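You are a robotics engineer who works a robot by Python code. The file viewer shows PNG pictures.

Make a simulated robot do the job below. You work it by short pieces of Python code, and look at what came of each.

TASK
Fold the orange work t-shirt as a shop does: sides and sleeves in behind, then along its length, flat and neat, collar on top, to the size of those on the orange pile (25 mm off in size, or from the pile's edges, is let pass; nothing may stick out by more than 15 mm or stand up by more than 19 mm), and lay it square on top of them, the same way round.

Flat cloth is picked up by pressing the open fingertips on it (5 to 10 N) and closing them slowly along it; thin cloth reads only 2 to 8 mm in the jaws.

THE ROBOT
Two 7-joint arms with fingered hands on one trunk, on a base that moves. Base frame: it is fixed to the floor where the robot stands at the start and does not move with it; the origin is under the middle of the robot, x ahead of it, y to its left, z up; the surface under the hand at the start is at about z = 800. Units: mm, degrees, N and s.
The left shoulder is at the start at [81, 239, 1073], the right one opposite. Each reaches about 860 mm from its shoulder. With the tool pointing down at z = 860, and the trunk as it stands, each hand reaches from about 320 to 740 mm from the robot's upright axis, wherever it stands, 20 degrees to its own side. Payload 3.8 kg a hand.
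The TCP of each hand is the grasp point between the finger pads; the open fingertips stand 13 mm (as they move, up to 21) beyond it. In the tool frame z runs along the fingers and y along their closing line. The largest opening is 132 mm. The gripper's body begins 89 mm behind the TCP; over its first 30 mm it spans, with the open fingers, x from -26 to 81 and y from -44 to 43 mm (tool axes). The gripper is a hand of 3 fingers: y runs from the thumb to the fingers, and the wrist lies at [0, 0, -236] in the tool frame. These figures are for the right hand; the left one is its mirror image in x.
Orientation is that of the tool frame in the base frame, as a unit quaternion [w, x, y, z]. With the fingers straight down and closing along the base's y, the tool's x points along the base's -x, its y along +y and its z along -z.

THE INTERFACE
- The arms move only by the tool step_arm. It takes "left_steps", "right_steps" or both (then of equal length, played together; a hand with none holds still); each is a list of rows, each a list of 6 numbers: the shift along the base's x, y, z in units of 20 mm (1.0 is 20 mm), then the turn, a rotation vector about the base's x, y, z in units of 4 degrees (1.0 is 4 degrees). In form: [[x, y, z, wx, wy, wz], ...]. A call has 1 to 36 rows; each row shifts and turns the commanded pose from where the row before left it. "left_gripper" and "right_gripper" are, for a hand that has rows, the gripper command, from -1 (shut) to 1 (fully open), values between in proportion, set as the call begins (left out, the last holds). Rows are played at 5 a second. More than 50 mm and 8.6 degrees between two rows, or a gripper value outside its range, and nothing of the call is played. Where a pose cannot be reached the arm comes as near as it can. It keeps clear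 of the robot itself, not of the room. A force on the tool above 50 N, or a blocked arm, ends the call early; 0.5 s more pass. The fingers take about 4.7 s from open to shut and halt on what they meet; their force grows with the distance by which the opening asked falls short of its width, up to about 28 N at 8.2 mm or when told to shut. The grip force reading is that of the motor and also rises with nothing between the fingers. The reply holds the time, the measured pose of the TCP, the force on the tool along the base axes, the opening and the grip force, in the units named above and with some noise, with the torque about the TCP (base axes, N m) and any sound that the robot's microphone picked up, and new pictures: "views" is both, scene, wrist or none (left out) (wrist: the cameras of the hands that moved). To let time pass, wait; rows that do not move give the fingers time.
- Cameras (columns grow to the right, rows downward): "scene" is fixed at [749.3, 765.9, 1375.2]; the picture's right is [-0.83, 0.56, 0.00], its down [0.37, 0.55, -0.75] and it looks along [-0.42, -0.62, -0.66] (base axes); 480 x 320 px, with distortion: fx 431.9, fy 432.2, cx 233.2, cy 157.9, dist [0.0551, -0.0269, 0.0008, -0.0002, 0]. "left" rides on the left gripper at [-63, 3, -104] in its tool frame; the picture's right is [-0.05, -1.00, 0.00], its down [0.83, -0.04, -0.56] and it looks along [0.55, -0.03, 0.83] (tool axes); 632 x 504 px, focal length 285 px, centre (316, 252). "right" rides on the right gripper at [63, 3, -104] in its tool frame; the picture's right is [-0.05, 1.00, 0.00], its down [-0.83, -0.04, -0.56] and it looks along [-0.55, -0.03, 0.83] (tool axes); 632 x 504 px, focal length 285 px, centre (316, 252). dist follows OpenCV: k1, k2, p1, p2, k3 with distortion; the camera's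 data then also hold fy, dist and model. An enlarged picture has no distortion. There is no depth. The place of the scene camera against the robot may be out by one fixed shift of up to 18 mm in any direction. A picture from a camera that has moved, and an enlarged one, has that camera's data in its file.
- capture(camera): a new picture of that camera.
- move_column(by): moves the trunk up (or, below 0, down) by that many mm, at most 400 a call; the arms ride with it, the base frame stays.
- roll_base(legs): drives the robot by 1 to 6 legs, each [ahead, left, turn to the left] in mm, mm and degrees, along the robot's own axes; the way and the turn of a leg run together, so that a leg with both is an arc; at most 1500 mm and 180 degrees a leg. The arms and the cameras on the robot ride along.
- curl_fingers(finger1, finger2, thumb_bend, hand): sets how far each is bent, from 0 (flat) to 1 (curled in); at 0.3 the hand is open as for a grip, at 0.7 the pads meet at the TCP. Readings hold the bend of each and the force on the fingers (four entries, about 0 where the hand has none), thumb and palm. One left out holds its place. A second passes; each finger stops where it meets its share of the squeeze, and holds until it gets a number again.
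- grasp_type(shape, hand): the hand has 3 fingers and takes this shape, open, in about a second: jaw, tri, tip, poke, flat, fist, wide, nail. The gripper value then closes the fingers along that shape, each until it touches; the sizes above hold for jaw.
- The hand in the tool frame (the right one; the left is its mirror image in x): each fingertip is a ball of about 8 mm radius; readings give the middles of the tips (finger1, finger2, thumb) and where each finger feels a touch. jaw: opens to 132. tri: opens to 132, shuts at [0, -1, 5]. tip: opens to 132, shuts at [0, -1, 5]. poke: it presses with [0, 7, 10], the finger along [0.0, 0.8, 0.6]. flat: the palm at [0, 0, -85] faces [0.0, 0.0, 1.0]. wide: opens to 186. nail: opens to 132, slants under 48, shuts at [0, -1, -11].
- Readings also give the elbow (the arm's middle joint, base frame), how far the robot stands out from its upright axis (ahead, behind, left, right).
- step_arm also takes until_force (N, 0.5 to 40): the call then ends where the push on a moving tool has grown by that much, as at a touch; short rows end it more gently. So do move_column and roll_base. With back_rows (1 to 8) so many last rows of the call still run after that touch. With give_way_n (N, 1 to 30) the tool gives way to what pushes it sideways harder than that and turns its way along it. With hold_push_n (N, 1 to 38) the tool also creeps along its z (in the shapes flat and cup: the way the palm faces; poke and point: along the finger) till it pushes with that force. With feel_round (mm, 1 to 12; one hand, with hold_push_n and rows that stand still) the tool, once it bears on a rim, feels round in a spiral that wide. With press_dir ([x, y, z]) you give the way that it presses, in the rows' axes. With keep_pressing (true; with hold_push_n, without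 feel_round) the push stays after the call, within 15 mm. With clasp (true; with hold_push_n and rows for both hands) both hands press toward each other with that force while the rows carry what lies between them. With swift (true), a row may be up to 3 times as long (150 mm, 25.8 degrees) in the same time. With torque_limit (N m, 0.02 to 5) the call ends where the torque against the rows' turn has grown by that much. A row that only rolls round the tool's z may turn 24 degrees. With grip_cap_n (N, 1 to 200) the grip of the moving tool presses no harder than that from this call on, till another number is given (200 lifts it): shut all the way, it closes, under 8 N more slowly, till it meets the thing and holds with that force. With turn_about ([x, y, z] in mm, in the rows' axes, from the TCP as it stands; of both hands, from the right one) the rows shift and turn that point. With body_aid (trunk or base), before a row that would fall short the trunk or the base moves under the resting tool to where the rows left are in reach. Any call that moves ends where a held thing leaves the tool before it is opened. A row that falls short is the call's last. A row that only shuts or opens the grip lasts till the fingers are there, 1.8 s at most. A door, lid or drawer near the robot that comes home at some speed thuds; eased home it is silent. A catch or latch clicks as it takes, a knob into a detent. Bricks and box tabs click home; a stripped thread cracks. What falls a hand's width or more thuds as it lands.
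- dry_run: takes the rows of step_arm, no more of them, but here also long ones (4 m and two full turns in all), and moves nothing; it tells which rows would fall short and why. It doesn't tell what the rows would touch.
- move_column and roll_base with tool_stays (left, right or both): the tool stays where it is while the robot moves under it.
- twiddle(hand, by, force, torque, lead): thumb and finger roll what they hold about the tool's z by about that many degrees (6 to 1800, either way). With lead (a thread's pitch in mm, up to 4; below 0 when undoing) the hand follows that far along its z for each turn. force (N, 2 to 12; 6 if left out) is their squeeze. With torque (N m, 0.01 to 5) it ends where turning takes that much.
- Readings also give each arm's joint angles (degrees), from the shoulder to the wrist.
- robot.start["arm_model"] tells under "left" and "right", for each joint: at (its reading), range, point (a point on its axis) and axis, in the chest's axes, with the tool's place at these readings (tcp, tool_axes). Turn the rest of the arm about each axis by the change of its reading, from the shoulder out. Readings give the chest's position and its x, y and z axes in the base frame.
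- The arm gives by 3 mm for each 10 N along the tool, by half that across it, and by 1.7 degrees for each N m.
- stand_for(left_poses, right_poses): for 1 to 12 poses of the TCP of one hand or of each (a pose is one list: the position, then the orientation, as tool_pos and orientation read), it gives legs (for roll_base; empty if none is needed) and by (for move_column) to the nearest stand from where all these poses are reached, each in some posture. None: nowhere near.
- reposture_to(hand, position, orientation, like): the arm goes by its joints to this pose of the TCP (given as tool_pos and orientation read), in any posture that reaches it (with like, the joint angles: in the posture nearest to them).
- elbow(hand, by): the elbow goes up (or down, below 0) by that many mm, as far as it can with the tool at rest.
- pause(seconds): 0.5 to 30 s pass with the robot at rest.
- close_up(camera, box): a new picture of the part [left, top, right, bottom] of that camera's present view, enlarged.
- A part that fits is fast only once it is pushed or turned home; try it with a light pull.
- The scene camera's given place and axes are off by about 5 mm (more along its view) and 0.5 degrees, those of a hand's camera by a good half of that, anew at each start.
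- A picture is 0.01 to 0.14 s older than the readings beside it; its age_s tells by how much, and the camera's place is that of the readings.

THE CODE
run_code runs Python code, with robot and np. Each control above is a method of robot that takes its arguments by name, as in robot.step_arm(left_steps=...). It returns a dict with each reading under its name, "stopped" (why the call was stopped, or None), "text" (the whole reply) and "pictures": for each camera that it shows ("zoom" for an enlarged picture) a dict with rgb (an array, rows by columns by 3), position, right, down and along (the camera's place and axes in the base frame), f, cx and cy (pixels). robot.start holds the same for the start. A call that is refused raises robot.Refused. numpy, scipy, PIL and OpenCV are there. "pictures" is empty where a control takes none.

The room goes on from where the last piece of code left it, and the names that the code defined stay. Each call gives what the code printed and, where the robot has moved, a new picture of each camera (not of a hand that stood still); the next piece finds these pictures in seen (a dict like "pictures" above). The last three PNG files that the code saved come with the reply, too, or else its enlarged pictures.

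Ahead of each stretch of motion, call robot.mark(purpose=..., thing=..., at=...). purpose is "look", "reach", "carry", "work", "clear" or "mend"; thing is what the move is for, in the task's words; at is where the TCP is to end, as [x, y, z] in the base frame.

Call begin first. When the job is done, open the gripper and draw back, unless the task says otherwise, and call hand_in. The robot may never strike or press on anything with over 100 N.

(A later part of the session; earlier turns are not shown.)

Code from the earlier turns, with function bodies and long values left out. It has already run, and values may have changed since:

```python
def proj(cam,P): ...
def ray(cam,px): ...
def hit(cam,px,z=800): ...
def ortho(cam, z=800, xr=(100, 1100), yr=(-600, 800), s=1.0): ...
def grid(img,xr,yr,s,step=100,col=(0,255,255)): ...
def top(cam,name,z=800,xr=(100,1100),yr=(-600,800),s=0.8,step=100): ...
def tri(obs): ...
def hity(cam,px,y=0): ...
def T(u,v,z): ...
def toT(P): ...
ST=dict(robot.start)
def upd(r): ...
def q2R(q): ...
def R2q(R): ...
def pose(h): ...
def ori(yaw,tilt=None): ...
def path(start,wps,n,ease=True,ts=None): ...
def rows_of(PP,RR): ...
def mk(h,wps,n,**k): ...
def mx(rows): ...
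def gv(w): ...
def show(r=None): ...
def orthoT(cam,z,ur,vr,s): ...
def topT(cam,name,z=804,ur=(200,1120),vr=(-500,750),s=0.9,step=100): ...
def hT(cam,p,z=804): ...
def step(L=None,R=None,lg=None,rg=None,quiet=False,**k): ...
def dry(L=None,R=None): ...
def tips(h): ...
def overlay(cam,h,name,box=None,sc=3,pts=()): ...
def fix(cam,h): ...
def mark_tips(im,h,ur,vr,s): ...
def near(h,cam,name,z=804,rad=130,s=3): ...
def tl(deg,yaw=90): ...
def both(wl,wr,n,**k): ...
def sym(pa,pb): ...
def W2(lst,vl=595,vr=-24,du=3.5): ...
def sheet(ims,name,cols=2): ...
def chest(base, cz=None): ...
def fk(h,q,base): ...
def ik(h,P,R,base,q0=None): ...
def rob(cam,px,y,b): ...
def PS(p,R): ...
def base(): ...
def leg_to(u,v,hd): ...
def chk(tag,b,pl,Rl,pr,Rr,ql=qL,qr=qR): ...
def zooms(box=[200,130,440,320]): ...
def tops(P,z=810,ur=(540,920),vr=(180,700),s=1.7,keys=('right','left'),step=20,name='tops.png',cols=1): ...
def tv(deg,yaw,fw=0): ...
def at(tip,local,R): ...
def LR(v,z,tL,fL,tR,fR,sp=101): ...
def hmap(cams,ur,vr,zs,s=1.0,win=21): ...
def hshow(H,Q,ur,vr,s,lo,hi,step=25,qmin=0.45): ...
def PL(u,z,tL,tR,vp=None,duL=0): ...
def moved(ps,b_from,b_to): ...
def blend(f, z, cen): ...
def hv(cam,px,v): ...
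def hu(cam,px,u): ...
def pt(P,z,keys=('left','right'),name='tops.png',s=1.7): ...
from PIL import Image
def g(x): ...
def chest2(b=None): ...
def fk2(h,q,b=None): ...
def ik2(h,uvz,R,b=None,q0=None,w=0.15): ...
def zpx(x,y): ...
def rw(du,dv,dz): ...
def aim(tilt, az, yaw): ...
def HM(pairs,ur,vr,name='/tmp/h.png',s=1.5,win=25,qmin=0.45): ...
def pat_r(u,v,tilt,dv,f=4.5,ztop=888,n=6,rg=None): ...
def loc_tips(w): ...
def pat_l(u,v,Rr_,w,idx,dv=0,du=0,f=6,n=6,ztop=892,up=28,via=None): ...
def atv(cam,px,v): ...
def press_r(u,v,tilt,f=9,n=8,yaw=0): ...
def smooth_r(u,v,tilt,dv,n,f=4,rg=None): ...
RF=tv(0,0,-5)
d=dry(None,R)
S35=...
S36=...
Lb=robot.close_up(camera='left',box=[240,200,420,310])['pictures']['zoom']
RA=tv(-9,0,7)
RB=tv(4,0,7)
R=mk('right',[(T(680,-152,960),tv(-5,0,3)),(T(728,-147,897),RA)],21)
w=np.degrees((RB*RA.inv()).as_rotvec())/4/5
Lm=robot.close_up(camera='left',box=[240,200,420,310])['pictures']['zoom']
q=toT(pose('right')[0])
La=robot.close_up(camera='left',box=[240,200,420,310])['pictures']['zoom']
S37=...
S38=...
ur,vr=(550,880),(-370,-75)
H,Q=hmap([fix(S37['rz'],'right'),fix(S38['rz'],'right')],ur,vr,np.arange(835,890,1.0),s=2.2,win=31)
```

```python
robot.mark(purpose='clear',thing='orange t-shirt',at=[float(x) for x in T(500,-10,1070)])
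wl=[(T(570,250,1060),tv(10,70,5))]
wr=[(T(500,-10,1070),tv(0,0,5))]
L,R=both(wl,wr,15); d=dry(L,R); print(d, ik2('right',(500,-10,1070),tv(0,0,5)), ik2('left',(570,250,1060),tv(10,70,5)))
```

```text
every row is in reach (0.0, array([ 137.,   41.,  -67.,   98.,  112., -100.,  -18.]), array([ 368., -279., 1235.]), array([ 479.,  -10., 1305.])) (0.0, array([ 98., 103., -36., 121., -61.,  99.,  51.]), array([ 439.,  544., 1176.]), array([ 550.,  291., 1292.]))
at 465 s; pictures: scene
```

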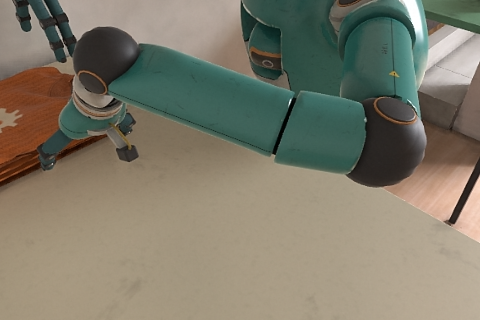

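```python
step(L,R,lg=132,rg=132)
c=robot.close_up(camera='scene',box=[0,50,140,200])['pictures']['zoom']
Image.fromarray(g(c['rgb'])).resize((1200,800),Image.LANCZOS).save('/tmp/sfin.png')
```

```text
t 468.7 stopped None
left uvz [ 569.2  250.1 1060.1] F [ 0.6 -0.5  0.6] w 131.0 gf 0.1 ff [0.0, 0.0, 0.0, 0.0, 0.1, 0.0] J [97.2, 103.0, -35.3, 121.0, -60.7, 98.6, 51.5]
right uvz [ 499.1  -10.6 1069.9] F [-0.3  0.1 -0.2] w 130.6 gf 0.1 ff [0.1, 0.0, 0.1, 0.0, 0.0, 0.0] J [136.3, 41.4, -66.5, 98.2, 111.5, -100.0, -18.0]
at 469 s; pictures: scene, right, left, sfin.png
```

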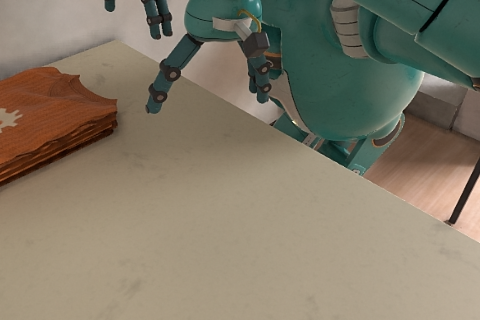

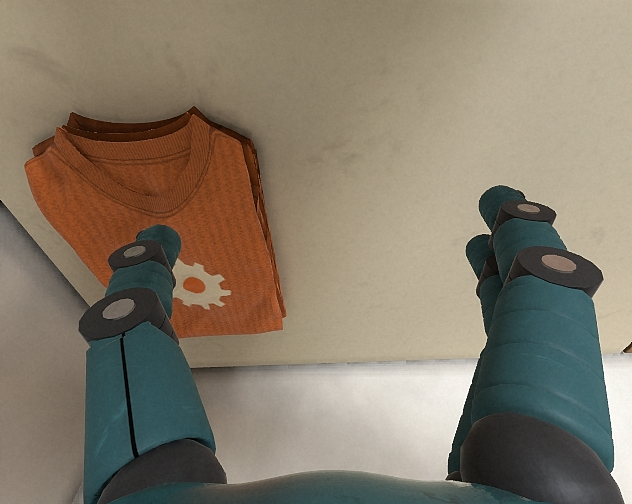

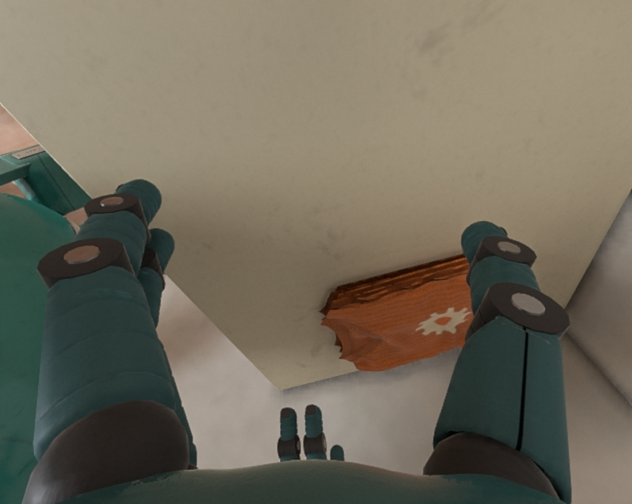

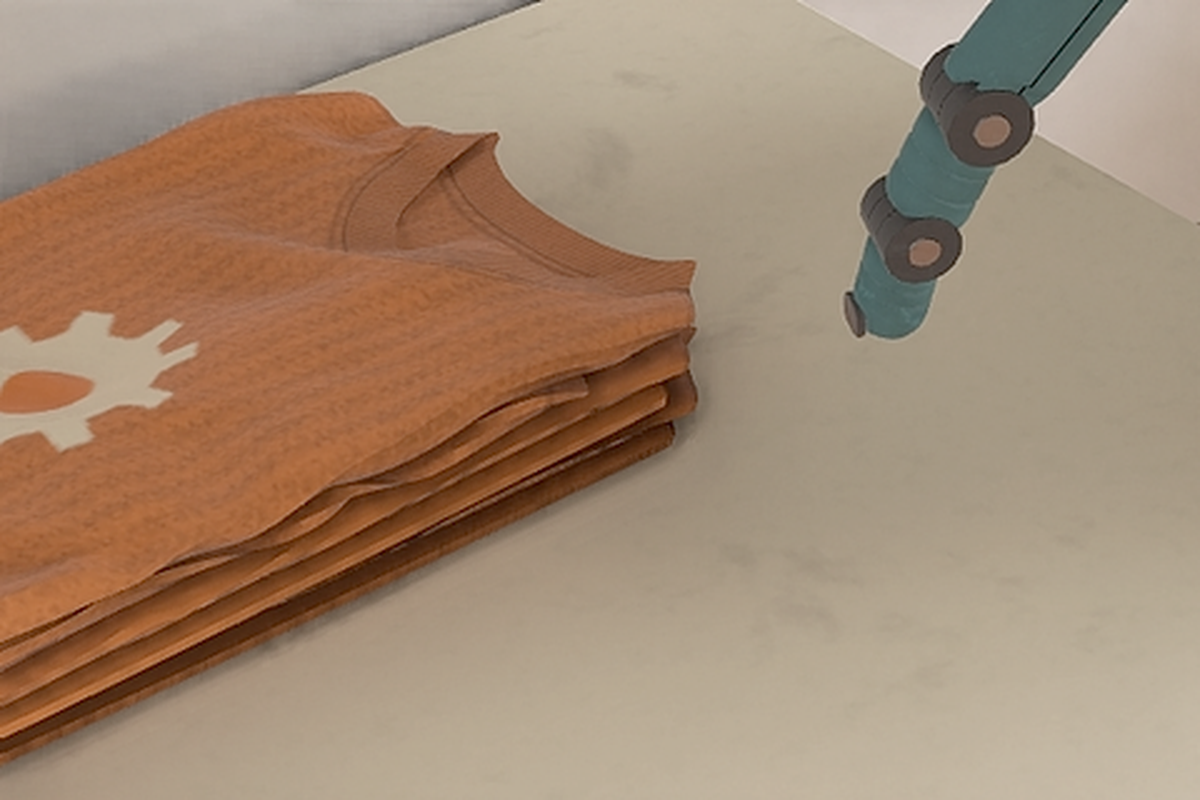

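Request:
hand_in()

```text
Handed in.
```

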